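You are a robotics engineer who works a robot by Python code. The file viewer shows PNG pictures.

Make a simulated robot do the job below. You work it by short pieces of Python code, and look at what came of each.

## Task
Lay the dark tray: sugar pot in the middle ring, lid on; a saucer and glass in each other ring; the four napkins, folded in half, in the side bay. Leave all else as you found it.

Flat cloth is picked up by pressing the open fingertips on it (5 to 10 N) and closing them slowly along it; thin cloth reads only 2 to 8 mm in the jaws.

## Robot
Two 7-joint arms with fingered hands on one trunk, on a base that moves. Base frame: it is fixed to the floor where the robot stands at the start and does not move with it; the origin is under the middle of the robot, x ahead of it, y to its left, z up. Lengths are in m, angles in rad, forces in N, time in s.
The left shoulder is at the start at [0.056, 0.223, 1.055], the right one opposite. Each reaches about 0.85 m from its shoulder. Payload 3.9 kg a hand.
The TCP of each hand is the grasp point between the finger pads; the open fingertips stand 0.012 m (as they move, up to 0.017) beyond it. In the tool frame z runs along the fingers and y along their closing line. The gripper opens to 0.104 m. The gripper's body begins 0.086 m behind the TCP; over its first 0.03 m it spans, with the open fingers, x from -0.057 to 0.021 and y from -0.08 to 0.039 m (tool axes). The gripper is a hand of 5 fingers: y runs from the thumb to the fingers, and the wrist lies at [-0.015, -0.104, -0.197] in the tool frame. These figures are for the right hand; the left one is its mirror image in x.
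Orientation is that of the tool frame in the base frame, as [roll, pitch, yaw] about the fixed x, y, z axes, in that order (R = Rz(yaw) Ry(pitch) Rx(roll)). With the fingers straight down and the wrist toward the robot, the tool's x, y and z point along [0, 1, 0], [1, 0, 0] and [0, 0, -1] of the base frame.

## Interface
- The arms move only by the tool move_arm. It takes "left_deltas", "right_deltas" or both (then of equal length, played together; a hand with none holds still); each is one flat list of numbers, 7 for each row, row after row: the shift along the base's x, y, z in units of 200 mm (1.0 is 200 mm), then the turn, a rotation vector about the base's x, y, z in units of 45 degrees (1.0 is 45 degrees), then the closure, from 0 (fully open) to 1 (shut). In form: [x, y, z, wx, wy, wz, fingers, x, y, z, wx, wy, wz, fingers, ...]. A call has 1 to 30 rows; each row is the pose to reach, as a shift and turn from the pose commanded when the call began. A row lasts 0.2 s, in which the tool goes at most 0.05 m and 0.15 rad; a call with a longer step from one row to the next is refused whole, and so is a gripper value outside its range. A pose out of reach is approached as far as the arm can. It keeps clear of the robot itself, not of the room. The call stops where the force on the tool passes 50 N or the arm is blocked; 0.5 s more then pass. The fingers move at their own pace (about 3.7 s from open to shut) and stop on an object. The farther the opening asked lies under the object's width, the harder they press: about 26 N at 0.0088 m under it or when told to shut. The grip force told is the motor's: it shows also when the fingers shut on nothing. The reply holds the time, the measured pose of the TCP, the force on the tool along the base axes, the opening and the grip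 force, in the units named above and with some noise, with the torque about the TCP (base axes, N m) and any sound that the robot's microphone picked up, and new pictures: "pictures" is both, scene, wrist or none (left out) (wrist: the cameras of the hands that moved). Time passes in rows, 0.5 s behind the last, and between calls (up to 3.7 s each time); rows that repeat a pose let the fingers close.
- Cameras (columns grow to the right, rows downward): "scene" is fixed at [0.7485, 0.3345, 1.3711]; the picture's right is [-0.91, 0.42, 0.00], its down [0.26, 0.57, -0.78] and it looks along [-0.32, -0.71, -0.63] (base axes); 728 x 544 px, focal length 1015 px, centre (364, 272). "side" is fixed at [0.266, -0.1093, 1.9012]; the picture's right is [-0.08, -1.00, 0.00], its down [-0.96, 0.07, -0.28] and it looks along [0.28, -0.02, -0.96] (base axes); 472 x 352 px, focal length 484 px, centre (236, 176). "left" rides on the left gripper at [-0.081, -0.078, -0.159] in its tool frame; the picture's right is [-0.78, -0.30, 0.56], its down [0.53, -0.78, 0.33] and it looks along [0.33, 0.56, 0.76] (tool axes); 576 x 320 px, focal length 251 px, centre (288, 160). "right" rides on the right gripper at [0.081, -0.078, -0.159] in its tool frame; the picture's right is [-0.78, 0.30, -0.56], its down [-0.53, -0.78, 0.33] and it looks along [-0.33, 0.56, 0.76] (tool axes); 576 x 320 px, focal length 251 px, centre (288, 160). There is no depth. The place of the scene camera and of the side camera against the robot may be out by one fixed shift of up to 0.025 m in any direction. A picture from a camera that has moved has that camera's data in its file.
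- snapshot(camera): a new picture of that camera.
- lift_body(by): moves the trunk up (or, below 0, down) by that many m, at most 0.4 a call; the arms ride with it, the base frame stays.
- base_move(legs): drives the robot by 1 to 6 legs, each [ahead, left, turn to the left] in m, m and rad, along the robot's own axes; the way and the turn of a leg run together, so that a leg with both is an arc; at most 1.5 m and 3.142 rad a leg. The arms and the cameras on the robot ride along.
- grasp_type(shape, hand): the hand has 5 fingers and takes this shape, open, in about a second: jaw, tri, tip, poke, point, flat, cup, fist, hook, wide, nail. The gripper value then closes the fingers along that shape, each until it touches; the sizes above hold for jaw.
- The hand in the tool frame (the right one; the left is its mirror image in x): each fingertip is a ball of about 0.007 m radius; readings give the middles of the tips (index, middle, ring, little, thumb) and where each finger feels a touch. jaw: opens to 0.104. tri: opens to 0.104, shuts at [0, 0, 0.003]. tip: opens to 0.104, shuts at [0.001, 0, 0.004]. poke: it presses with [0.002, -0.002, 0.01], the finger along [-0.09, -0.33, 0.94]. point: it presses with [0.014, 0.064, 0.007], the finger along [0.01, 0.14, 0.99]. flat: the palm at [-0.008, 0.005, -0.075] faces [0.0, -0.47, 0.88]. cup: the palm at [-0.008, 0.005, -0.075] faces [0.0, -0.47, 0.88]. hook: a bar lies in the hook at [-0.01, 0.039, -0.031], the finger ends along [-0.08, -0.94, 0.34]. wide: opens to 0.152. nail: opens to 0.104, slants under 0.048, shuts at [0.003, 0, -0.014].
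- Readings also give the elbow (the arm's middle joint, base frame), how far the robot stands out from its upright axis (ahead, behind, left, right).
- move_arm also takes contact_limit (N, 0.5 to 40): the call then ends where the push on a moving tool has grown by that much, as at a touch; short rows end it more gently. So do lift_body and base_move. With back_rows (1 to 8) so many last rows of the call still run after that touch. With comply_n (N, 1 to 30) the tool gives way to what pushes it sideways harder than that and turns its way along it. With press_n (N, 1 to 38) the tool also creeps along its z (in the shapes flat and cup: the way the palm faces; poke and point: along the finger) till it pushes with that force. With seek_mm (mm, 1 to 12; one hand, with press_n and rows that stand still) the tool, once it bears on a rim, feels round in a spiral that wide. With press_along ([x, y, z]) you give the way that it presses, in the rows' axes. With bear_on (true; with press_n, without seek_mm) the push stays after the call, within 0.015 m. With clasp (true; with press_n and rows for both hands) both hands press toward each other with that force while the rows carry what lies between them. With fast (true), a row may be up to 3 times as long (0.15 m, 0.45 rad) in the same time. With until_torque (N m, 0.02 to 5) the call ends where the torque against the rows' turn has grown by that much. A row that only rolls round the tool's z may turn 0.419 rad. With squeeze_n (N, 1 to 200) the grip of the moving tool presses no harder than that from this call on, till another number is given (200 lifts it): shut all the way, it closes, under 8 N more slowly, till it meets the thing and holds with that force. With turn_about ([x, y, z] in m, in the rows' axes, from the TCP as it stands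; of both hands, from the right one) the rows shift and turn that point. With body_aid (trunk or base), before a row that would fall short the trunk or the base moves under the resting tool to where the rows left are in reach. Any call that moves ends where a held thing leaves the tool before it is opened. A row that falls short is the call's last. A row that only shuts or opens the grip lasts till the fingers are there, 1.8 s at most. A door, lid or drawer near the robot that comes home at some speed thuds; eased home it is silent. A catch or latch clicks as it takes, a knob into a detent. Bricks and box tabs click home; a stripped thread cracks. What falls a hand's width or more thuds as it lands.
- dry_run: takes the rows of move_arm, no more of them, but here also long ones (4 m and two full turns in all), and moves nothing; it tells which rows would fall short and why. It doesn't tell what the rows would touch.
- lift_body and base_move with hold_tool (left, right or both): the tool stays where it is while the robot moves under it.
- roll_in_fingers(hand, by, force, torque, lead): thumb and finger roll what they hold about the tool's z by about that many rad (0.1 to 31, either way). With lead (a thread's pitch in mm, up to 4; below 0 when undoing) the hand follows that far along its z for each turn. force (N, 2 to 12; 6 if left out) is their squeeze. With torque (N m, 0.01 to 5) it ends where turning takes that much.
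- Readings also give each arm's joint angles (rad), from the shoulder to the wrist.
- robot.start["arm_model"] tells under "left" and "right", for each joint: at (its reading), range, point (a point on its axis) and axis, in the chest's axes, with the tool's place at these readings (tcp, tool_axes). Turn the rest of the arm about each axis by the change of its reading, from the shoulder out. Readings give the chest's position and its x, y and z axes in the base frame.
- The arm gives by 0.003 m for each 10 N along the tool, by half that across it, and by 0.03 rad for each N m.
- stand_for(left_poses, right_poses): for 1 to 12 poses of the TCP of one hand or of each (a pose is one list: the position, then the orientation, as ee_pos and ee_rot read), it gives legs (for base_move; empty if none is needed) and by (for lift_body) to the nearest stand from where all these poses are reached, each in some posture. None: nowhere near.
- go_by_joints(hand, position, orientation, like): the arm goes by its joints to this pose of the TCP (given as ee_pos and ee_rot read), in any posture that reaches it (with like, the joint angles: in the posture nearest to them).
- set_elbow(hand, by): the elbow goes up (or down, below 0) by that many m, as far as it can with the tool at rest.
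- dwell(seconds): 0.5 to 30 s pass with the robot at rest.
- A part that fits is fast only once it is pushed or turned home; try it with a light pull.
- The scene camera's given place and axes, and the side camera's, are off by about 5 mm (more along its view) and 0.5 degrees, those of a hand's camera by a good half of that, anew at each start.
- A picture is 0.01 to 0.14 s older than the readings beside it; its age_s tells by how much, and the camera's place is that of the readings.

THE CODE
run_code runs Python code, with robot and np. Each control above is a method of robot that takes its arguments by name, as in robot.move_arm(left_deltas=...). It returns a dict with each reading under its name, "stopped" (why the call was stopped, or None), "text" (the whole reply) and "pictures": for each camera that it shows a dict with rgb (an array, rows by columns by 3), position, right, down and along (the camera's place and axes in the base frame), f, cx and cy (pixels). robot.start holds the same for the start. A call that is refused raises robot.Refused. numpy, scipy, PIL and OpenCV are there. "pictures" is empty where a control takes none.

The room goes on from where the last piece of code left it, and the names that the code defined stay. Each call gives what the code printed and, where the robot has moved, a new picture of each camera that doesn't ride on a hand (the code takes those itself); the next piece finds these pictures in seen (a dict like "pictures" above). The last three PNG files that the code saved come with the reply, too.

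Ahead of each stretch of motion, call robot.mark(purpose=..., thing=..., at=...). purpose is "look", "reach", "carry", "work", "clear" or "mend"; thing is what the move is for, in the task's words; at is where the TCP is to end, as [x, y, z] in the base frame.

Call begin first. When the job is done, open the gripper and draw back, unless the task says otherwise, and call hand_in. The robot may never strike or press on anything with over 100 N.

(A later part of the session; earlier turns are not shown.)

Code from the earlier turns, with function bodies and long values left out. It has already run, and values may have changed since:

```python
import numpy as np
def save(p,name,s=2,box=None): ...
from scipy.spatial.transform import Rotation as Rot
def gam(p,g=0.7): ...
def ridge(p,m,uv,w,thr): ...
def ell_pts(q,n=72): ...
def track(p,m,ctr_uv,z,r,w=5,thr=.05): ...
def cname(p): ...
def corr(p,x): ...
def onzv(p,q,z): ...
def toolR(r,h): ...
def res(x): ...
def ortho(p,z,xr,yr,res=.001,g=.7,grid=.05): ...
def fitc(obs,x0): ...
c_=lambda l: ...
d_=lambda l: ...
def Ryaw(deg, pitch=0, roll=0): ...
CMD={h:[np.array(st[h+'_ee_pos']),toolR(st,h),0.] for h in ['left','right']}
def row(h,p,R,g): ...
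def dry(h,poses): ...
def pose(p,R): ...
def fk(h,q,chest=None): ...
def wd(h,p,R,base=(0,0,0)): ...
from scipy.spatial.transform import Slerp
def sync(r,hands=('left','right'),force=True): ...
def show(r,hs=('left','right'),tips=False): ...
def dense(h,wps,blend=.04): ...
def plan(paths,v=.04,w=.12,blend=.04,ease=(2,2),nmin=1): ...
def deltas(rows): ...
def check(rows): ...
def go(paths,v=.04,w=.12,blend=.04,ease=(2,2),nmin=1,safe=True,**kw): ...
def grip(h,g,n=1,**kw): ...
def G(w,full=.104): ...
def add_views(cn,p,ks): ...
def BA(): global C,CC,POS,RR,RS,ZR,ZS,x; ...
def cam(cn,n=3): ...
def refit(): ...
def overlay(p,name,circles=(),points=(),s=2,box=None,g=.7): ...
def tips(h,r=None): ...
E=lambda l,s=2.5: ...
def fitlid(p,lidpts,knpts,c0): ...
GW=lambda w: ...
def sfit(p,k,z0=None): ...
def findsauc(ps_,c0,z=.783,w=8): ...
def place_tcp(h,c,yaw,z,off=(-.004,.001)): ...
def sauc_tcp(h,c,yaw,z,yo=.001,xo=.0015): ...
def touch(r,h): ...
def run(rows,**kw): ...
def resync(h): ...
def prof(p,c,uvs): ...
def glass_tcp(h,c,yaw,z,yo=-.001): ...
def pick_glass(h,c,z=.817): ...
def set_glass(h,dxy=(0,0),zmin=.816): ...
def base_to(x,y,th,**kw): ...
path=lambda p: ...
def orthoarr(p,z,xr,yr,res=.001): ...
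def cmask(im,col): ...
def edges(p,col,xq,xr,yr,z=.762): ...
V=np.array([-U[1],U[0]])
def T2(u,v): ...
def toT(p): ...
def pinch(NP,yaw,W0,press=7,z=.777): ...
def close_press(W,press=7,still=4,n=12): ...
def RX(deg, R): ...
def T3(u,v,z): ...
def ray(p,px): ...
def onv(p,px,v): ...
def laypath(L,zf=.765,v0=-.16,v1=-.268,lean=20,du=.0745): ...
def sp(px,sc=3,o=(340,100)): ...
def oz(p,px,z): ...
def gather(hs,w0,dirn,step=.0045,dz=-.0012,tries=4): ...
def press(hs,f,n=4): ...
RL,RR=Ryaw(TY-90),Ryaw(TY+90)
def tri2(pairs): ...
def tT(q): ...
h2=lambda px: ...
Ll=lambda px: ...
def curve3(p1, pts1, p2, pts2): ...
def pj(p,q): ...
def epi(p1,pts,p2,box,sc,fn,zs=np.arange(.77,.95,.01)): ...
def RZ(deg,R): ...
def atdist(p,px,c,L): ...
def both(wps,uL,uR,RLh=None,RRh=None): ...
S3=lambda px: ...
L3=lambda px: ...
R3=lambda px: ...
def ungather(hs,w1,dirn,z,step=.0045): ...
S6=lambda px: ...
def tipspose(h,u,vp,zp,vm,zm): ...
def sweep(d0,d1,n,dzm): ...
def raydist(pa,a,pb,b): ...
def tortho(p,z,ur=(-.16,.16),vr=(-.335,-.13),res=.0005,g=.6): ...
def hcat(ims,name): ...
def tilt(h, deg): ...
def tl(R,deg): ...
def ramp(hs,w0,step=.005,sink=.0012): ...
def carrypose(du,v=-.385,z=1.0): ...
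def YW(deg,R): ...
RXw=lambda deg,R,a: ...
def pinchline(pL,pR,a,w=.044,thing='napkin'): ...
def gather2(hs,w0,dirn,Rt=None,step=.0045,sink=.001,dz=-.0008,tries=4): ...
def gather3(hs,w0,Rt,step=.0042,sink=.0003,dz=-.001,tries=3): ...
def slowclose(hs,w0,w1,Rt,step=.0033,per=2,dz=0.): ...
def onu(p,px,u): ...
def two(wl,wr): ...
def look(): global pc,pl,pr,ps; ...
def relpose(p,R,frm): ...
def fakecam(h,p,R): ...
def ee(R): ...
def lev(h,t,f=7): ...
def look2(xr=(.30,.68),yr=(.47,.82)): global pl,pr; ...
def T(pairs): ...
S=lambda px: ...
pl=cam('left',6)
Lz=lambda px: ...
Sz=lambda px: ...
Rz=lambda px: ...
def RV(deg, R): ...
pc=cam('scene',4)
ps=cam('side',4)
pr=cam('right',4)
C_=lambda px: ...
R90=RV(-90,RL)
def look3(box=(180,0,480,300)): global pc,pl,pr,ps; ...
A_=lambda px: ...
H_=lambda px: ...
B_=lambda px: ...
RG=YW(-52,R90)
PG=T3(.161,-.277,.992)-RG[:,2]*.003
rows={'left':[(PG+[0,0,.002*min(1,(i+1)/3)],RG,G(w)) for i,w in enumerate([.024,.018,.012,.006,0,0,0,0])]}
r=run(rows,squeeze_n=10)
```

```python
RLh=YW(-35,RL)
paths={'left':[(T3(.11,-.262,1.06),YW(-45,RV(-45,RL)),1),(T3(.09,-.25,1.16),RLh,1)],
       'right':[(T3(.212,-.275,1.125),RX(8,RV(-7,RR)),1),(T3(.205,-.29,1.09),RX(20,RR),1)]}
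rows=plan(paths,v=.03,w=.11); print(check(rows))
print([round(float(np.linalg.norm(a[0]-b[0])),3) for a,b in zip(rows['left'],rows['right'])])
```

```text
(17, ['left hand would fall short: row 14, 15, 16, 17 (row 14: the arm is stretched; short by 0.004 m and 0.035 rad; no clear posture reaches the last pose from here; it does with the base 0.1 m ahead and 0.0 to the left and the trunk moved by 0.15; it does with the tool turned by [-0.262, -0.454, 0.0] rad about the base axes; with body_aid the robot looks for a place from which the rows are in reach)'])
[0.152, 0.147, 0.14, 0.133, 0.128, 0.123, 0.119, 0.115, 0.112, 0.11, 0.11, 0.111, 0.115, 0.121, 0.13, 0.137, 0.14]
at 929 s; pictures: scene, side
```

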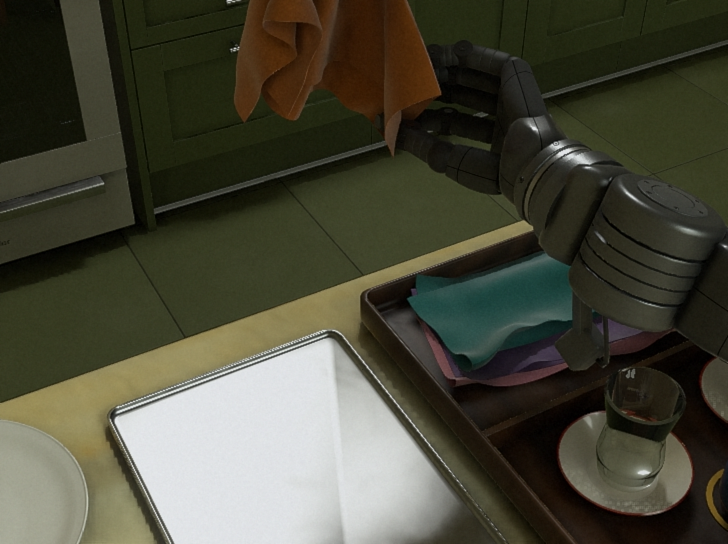

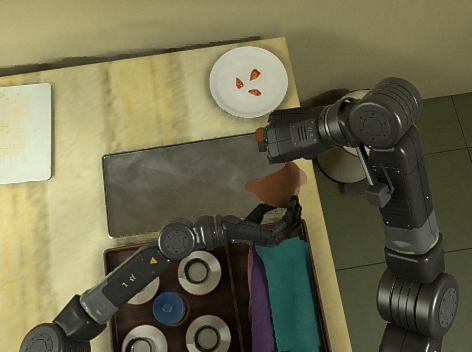

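```python
RLh=YW(-30,RL)
paths={'left':[(T3(.06,-.255,1.06),YW(-42,RV(-45,RL)),1),(T3(0.0,-.235,1.16),RLh,1)],
       'right':[(T3(.175,-.27,1.125),RX(8,RV(-7,RR)),1),(T3(.115,-.275,1.09),RX(20,RR),1)]}
rows=plan(paths,v=.03,w=.11); c=check(rows); print(c)
d=[round(float(np.linalg.norm(a[0]-b[0])),3) for a,b in zip(rows['left'],rows['right'])]; print(d)
if not any('short' in l for l in c[1]) and max(d)<.156:
    robot.mark(purpose='carry',thing='orange napkin',at=T3(0,-.235,1.16).tolist())
    r=run(rows,squeeze_n=10); show(r,tips=True); look3((350,0,650,300))
```

```text
(17, ['every row is in reach'])
[0.153, 0.147, 0.14, 0.135, 0.13, 0.126, 0.122, 0.119, 0.117, 0.114, 0.113, 0.114, 0.117, 0.123, 0.131, 0.137, 0.14]
t 932.9 stopped None
  left [0.304, -0.2107, 1.1599] yaw -115.6 z [ 0.002  0.005 -1.   ] F [0.1, -0.6, -0.6] w 0.0065 gf 10.0 elbow [0.173, 0.096, 1.261]
   tips [[-0.0059, 0.0107, 0.003], [0.011, 0.0079, 0.0021], [0.028, 0.0057, 0.0002], [0.0428, 0.0082, -0.0128], [0.0002, -0.0013, 0.0002]]
  right [0.4216, -0.2419, 1.0901] yaw 94.7 z [-0.029  0.333 -0.943] F [-0.1, 0.3, -0.7] w 0.0 gf 10.3 elbow [0.241, -0.48, 1.035]
   tips [[0.0081, 0.0105, 0.0059], [-0.0104, 0.0083, 0.0053], [-0.0274, 0.0002, -0.0003], [-0.0431, 0.0015, -0.0121], [-0.0002, 0.0019, -0.0004]]
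  > left joints allow a turn about the tool's z of: [0.175, -1.047]
  > right joints allow a turn about the tool's z of: [1.745, -0.698]
  > stops so far: 1, the hardest at 72 N
at 934 s; pictures: scene, side, a.png, b.png, c.png
```

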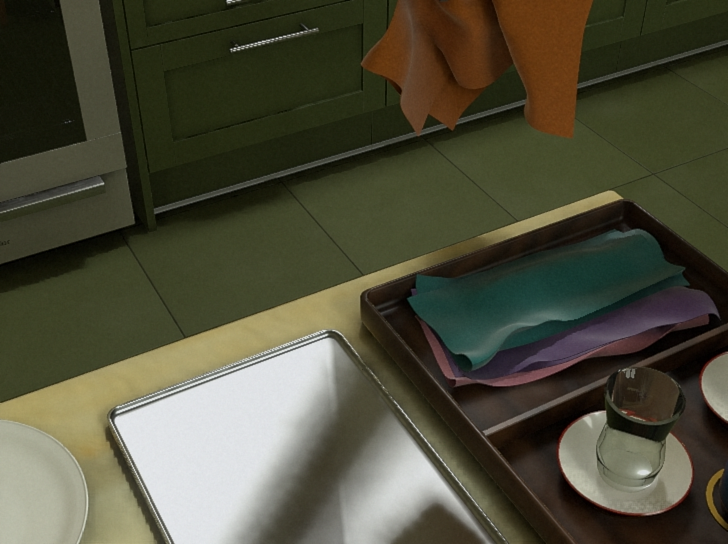

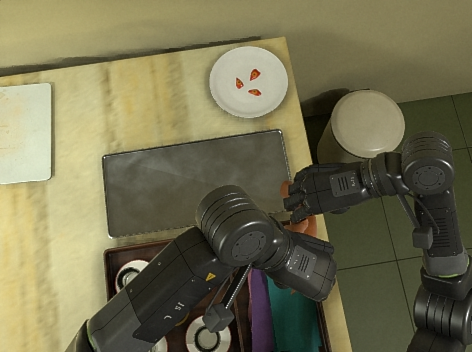

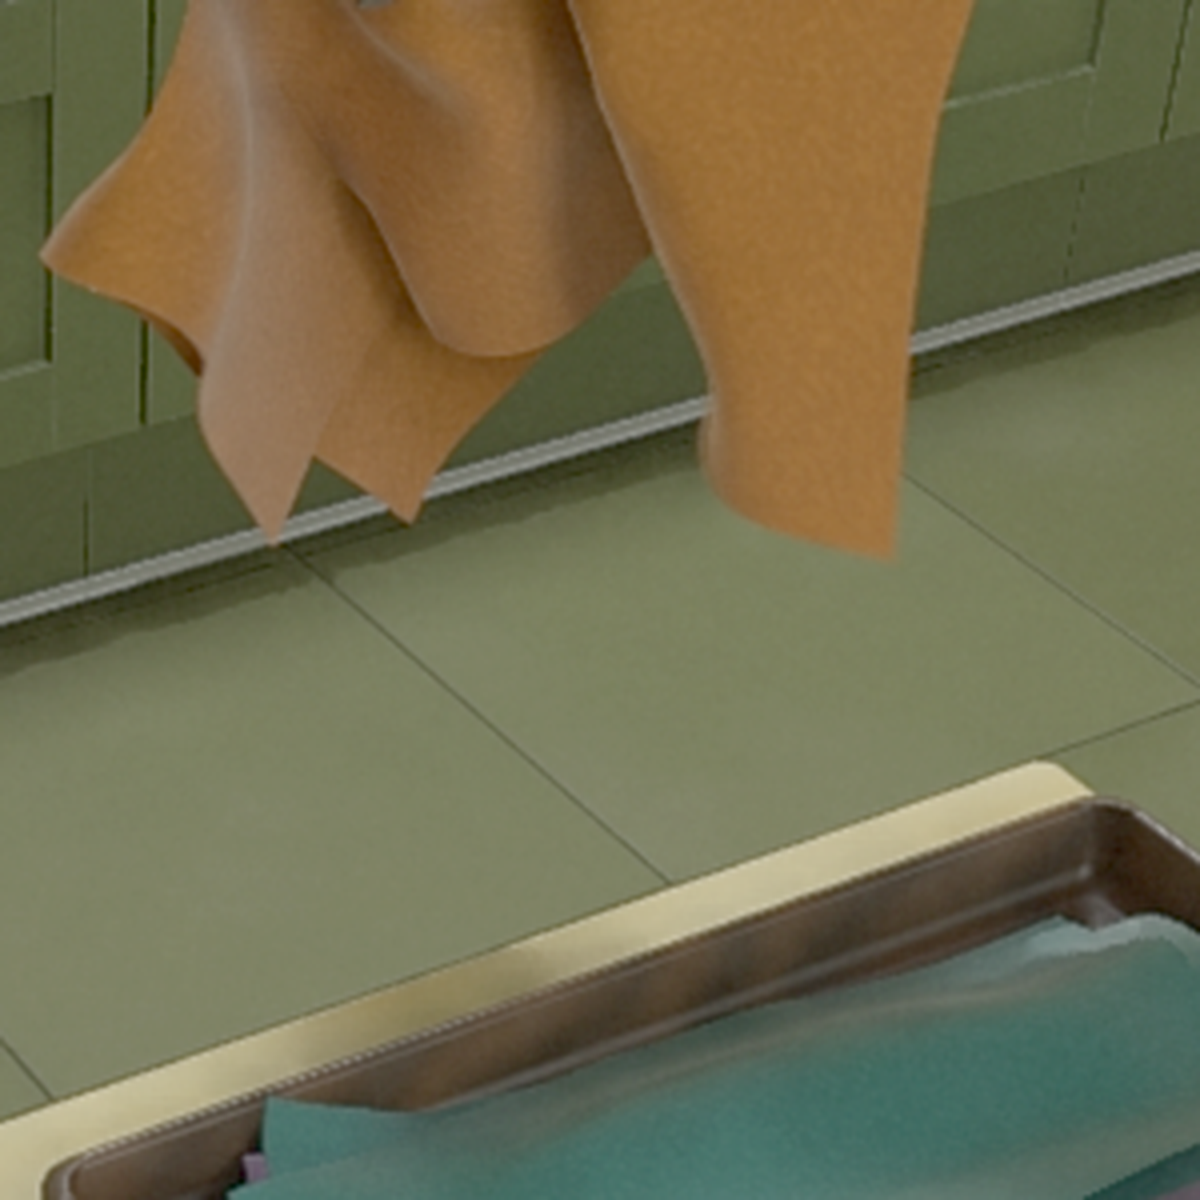

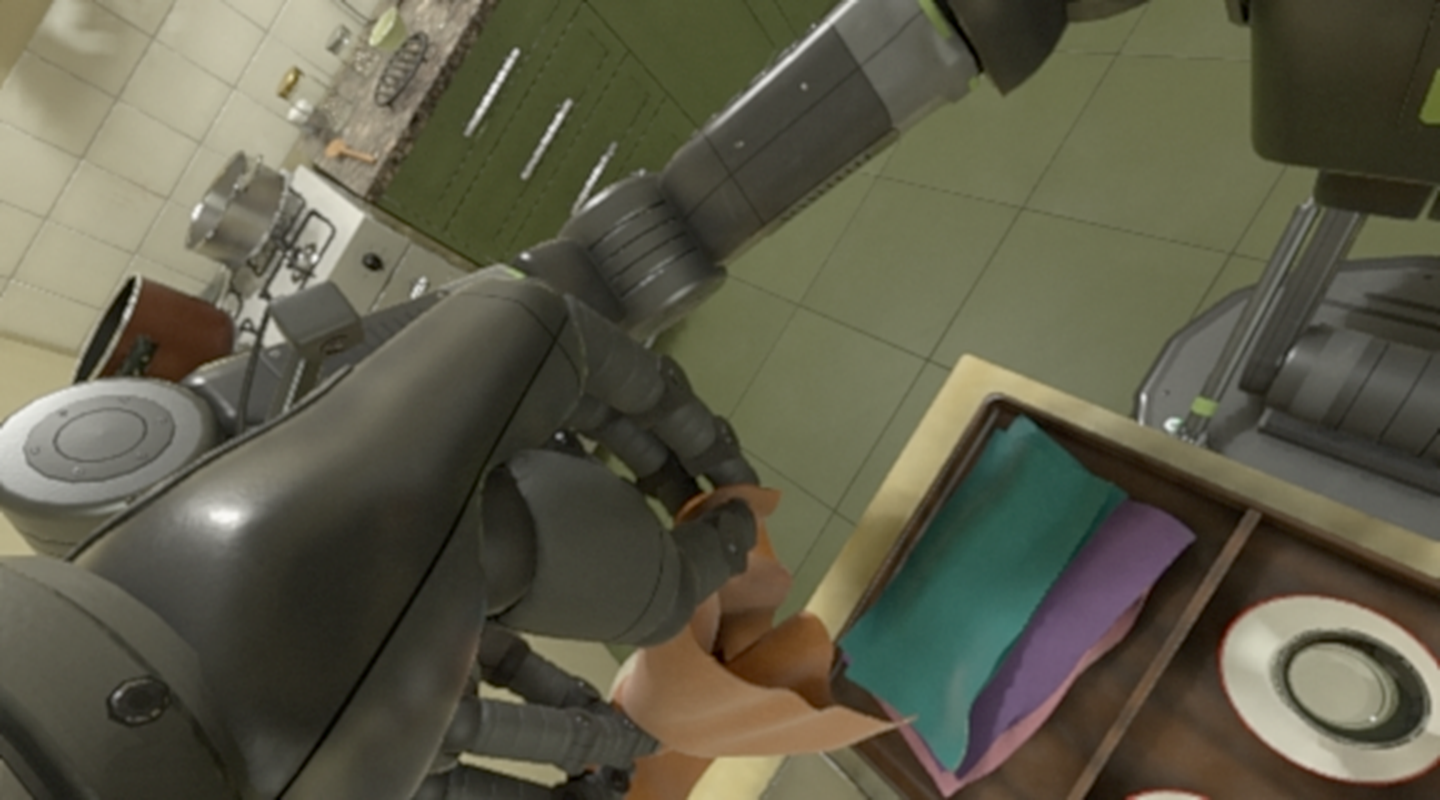

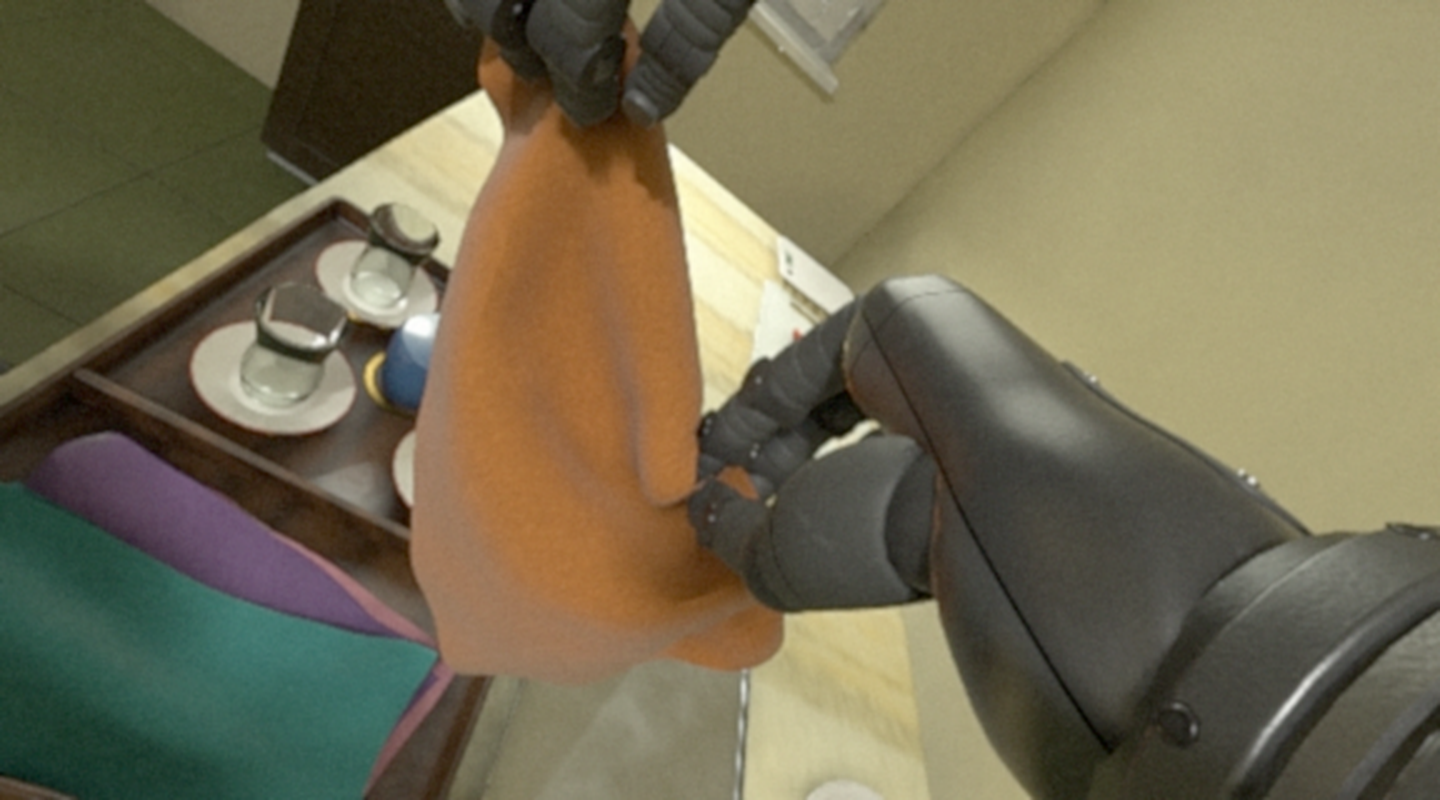

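```python
robot.mark(purpose='clear',thing='orange napkin',at=T3(.17,-.34,1.05).tolist())
rows=plan({'right':[(T3(.10,-.275,1.07),RX(24,RR),G(.008)),(T3(.10,-.275,1.066),RX(24,RR),G(.03)),(T3(.17,-.34,1.05),RX(40,RR),G(.04))]},v=.03,blend=.01)
print(check(rows))
r=run(rows); show(r,tips=True); look3((400,0,700,300))
```

```text
(10, ['every row is in reach'])
t 936.7 stopped None
  left [0.3041, -0.2114, 1.1603] yaw -115.6 z [ 0.004  0.004 -1.   ] F [0.1, -1.0, -0.7] w 0.0065 gf 10.6 elbow [0.173, 0.096, 1.261]
   tips [[-0.0059, 0.0107, 0.003], [0.011, 0.0079, 0.0021], [0.028, 0.0057, 0.0002], [0.0428, 0.0082, -0.0128], [0.0002, -0.0013, 0.0002]]
  right [0.4818, -0.303, 1.0494] yaw 94.9 z [-0.051  0.641 -0.766] F [0.0, 0.5, -0.8] w 0.0384 gf 0.0 elbow [0.239, -0.477, 1.006]
   tips [[0.0061, 0.0272, 0.0035], [-0.0107, 0.0269, 0.0034], [-0.0273, 0.0265, 0.0004], [-0.0423, 0.0294, -0.0125], [-0.0007, -0.0284, 0.0032]]
  > right joints allow a turn about the tool's z of: [3.665, -0.349]
  > stops so far: 1, the hardest at 72 N
at 941 s; pictures: scene, side, a.png, b.png, c.png
```

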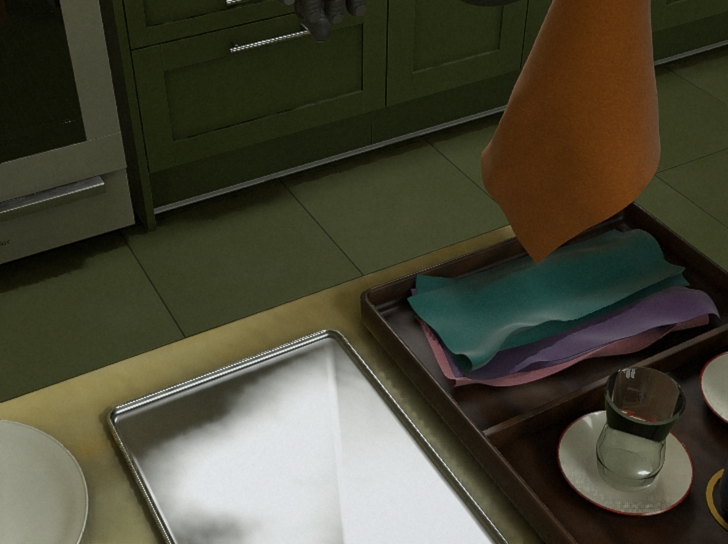

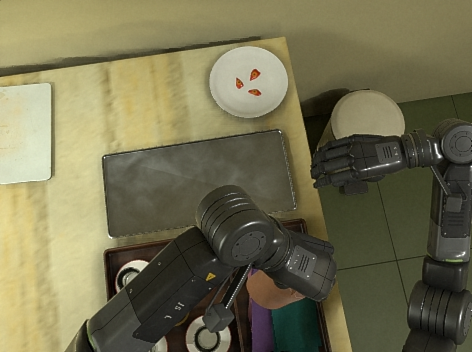

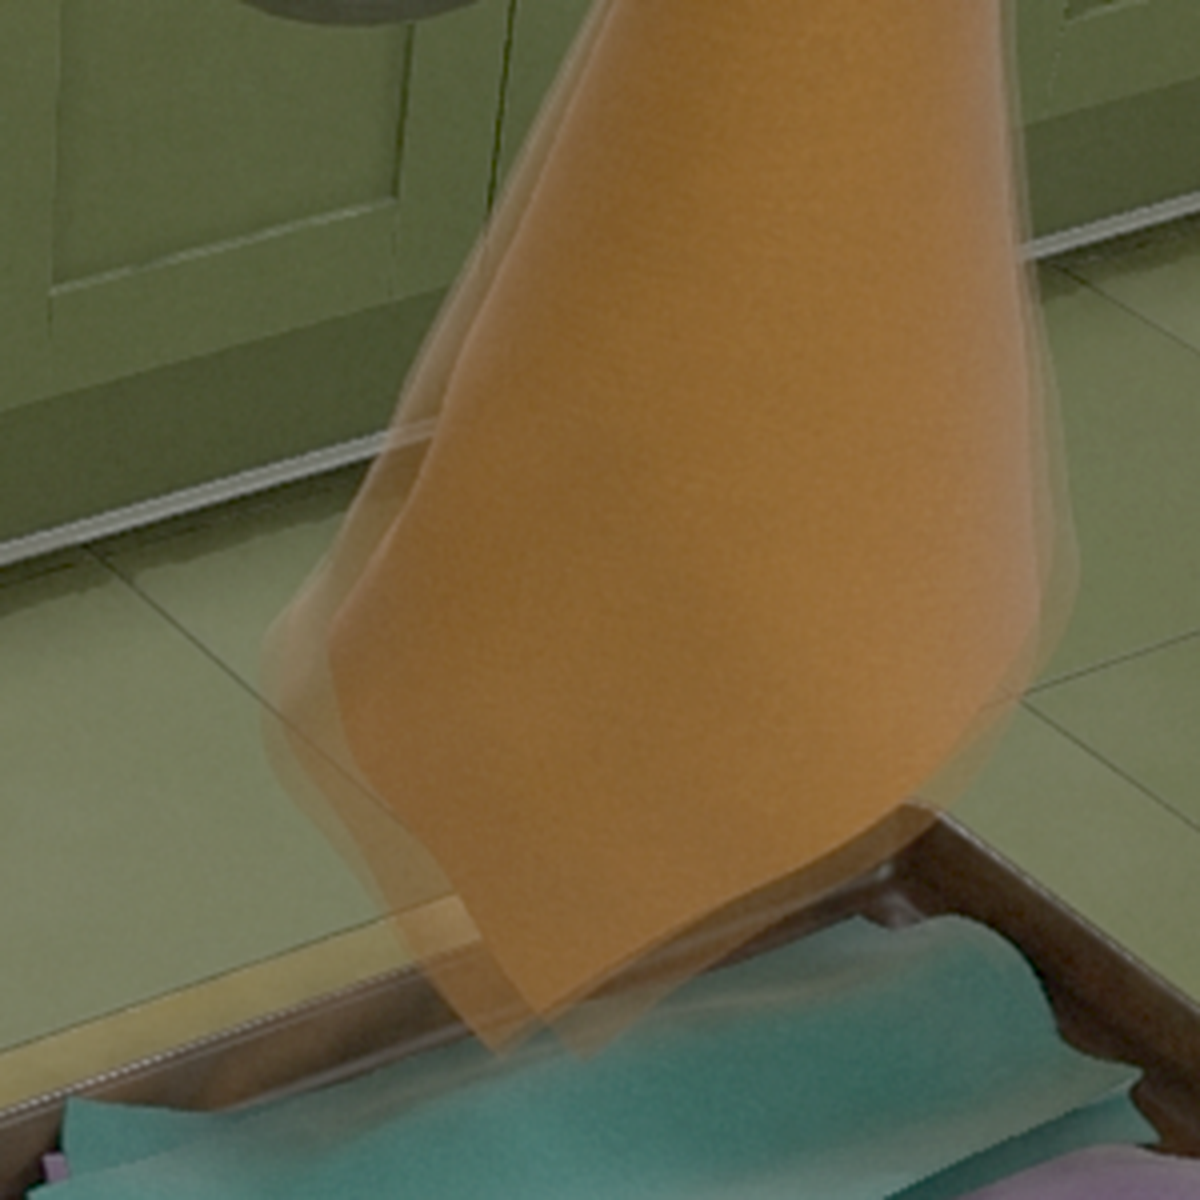

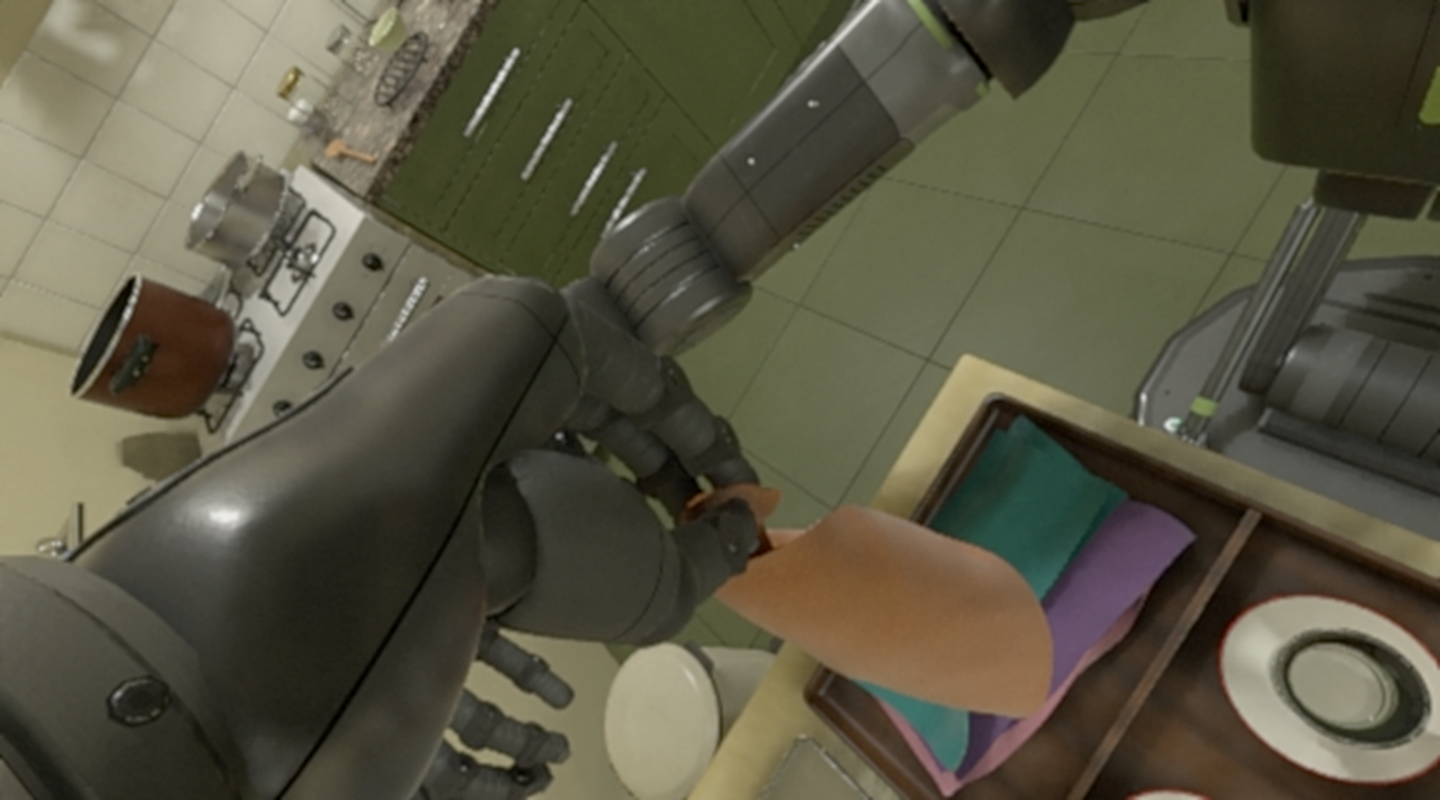

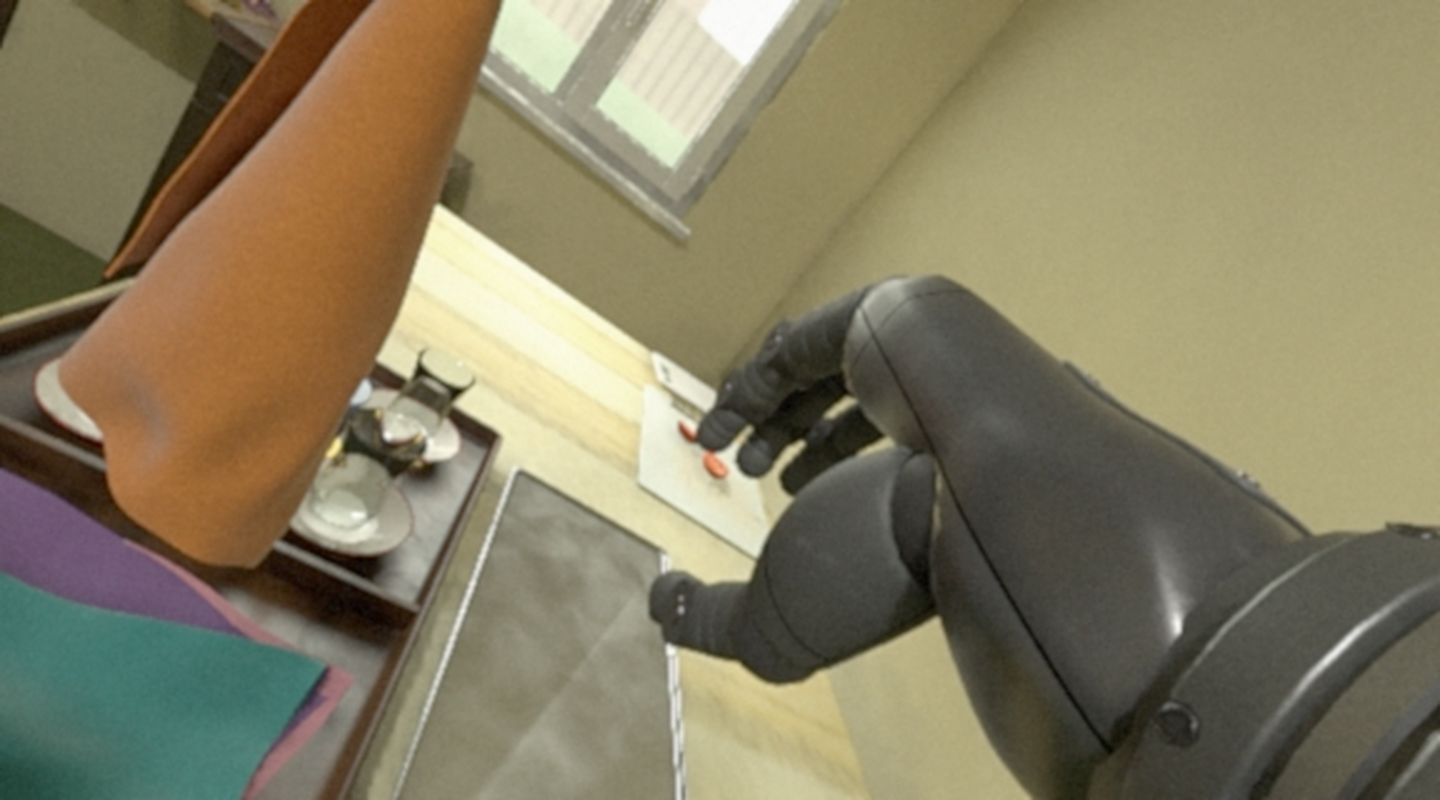

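```python
look3((400,0,700,300))
save(gam(pr,.7),'c.png',5,(0,0,240,260)); save(gam(pl,.6),'b.png',6,(250,170,450,310))
print(pr['position'],pl['position'])
```

```text
[ 0.41331565 -0.47115035  1.12217921] [ 0.26365279 -0.1114486   1.31588068]
at 941 s; pictures: a.png, c.png, b.png
```

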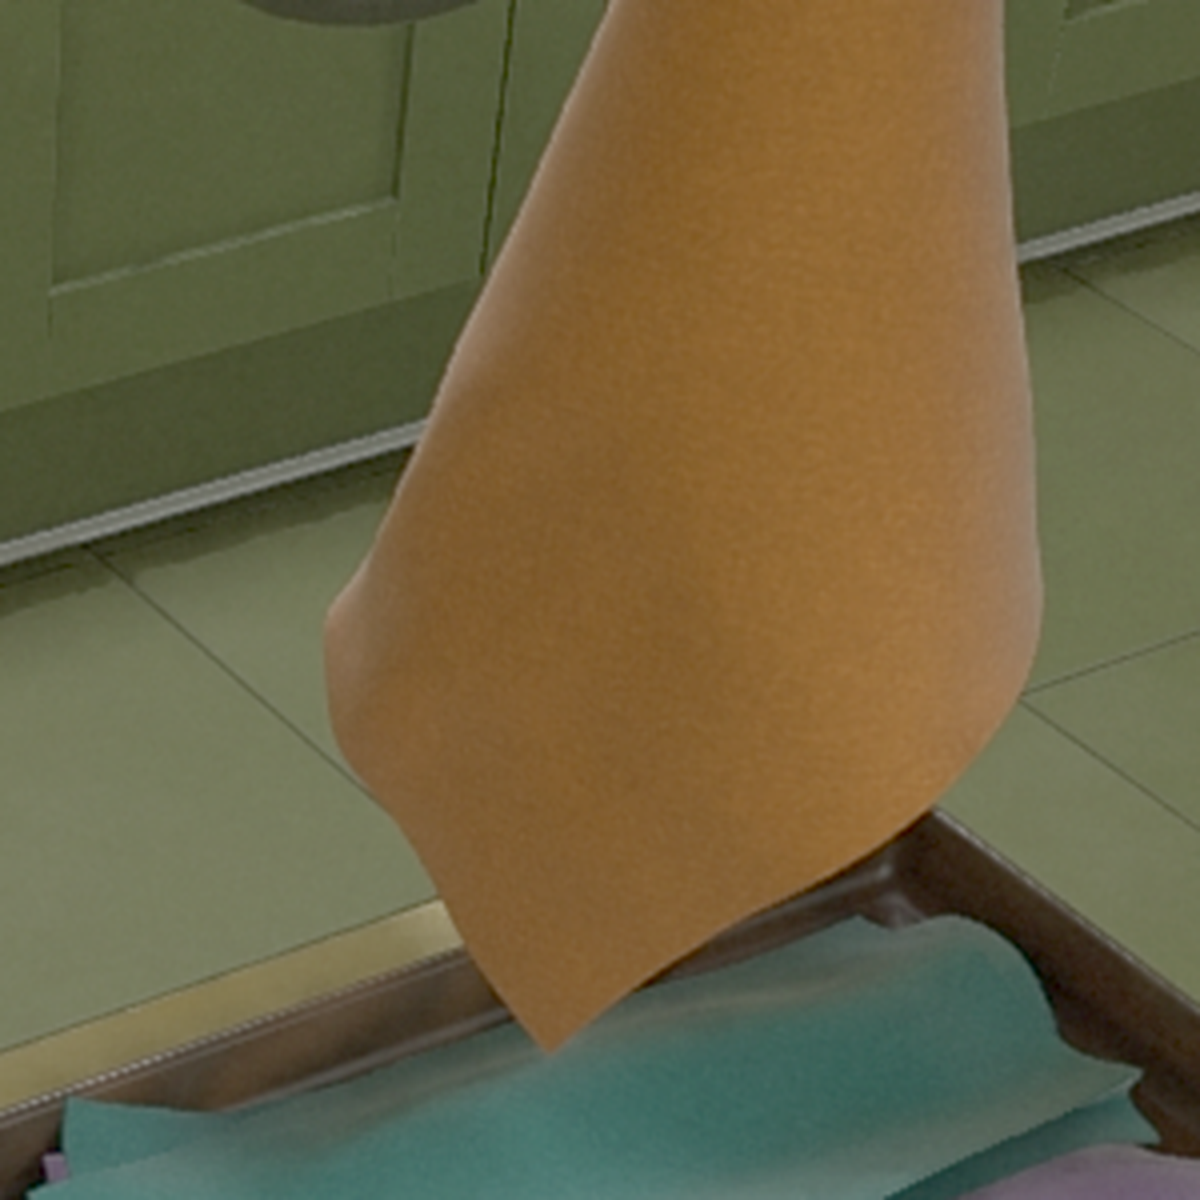

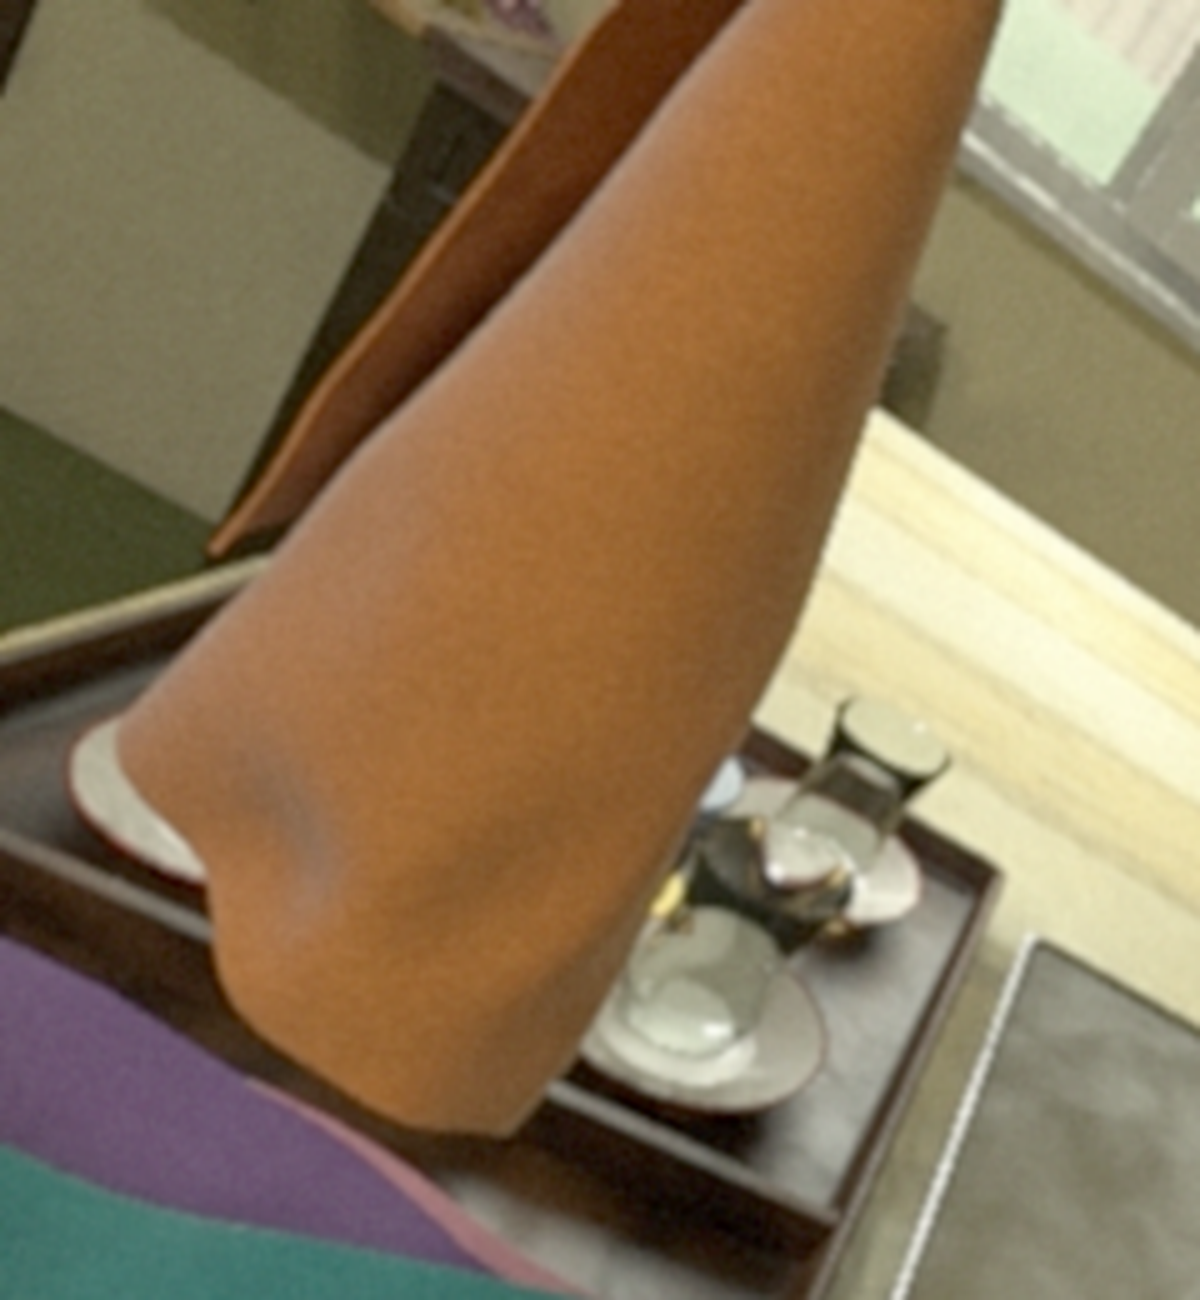

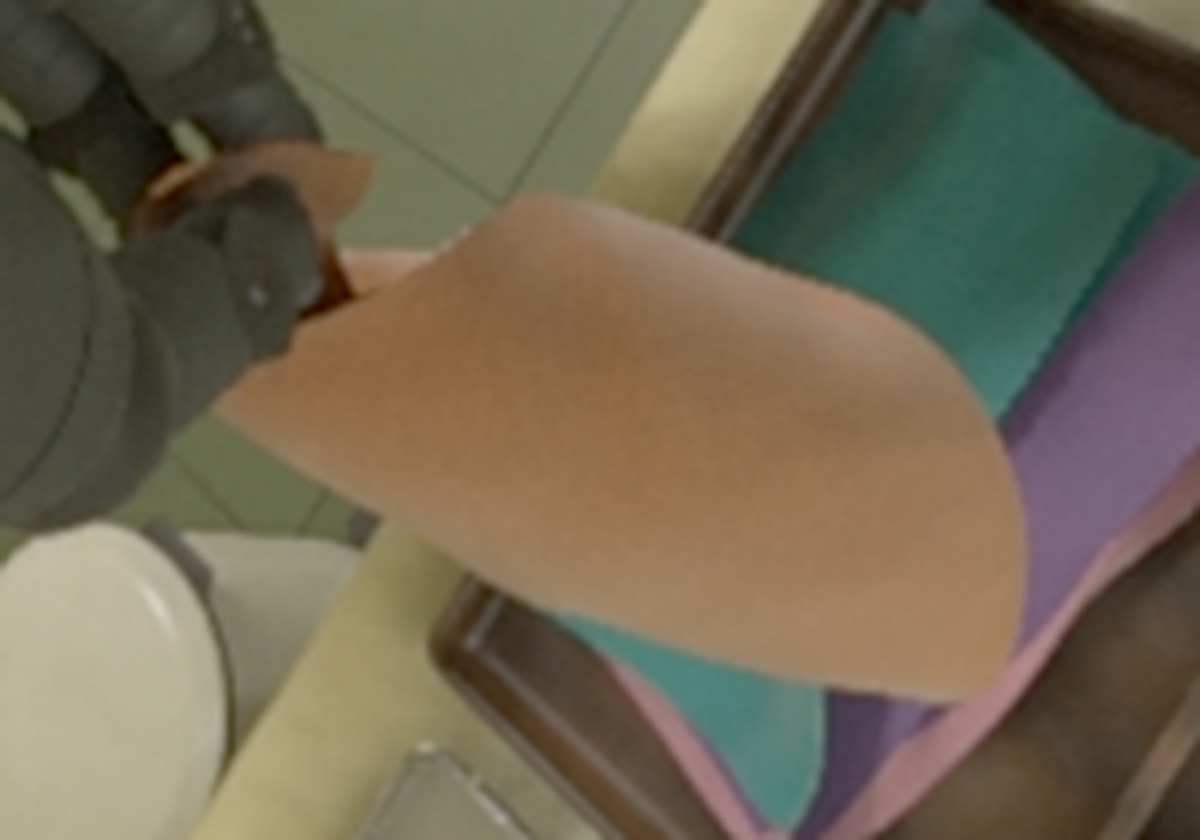

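```python
Cr=lambda px: sp(px,5,(0,0)); Cl=lambda px: sp(px,6,(250,170)); A_=lambda px: sp(px,4,(400,0))
print('C',T([(pc,A_((552,1052))),(pr,Cr((510,1135)))]),T([(pc,A_((552,1052))),(pl,Cl((965,702)))]))
for v in (-.26,-.24,-.22,-.20):
    q=onv(pr,Cr((213,553)),v); print('A',q,np.linalg.norm(q-[0,-.235,1.16]))
for v in (-.30,-.28,-.26):
    q=onv(pr,Cr((118,745)),v); print('Dish',q,np.linalg.norm(q-[0,-.235,1.16]))
for px in ((545,190),(700,235),(880,305)): print(px,T([(pr,Cr((213,553))),(pl,Cl(px))]))
def RH(yaw,pitch=0): # right hand level: z along +v turned by yaw, index up
    z=np.r_[V[:2],0]; x=np.array([0,0,1.]); R=np.c_[x,np.cross(z,x),z]
    return YW(yaw,R@Rot.from_rotvec([0,-np.radians(pitch),0]).as_matrix())
for yw,pt in ((0,0),(15,0),(15,20),(30,10)):
    R=RH(yw,pt); print(yw,pt,R[:,2].round(2),check(plan({'right':[(T3(.03,-.38,.97),R,G(.035)),(T3(0,-.35,.95),R,G(.035))]})))
```

```text
C (array([ 0.052, -0.226,  0.852]), array([0.0068, 0.0068])) (array([ 0.05 , -0.19 ,  0.871]), array([0.0195, 0.0195]))
A [-0.0286 -0.26    0.9703] 0.19346588846615817
A [-0.0383 -0.24    0.9578] 0.20585609050985101
A [-0.0479 -0.22    0.9453] 0.22048922876186028
A [-0.0576 -0.2     0.9328] 0.23698649750565956
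Dish [-0.0094 -0.3     0.9585] 0.21193303187563745
Dish [-0.0191 -0.28    0.9423] 0.22312126747578312
Dish [-0.0288 -0.26    0.9261] 0.23698871281139097
(545, 190) (array([-0.017, -0.286,  0.986]), array([0.0005, 0.0005]))
(700, 235) (array([-0.028, -0.257,  0.969]), array([0.0014, 0.0014]))
(880, 305) (array([-0.04 , -0.223,  0.948]), array([0.0055, 0.0055]))
0 0 [-0.08  1.    0.  ] (18, ['every row is in reach'])
15 0 [-0.33  0.94  0.  ] (18, ['every row is in reach'])
15 20 [-0.31  0.89 -0.34] (16, ['every row is in reach'])
30 10 [-0.56  0.81 -0.17] (16, ['every row is in reach'])
at 941 s; pictures: scene, side
```

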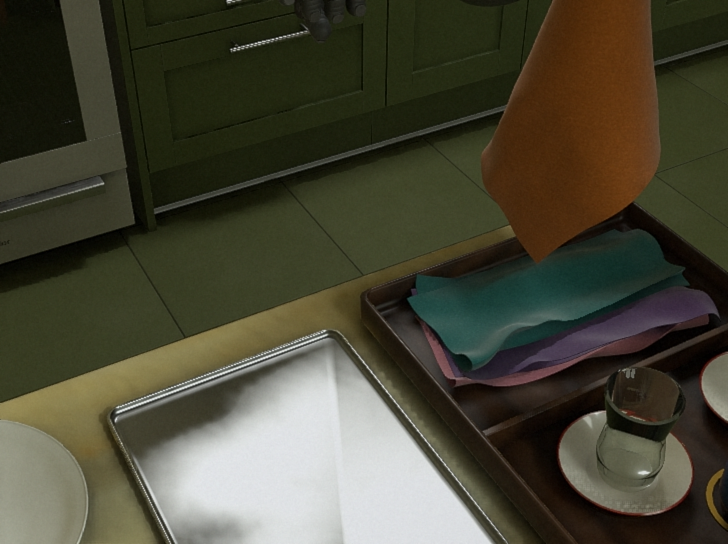

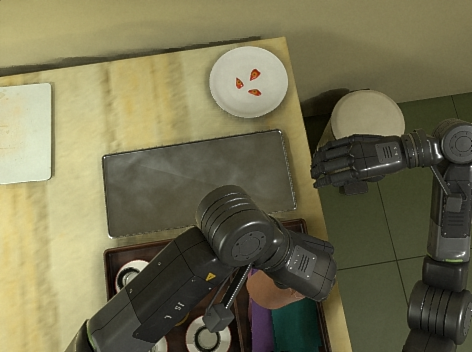

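```python
robot.mark(purpose='reach',thing='orange napkin',at=T3(-.04,-.36,.955).tolist())
r=go({'right':[(T3(.06,-.38,.99),Slerp([0,1],Rot.from_matrix([CMD['right'][1],RH(-5)]))(.55).as_matrix(),G(.035)),(T3(-.04,-.36,.955),RH(-5),G(.035))]})
show(r,['right']); look3((400,0,700,300))
```

```text
t 944.5 stopped None
  right [0.2727, -0.3392, 0.9552] yaw -0.2 z [ 0.003  1.    -0.002] F [1.2, 0.4, -0.6] w 0.0346 gf 0.0 elbow [-0.126, -0.583, 0.883]
  > right joints allow a turn about the tool's z of: [2.618, -3.316]
  > stops so far: 1, the hardest at 72 N
at 944 s; pictures: scene, side, a.png, b.png, c.png
```

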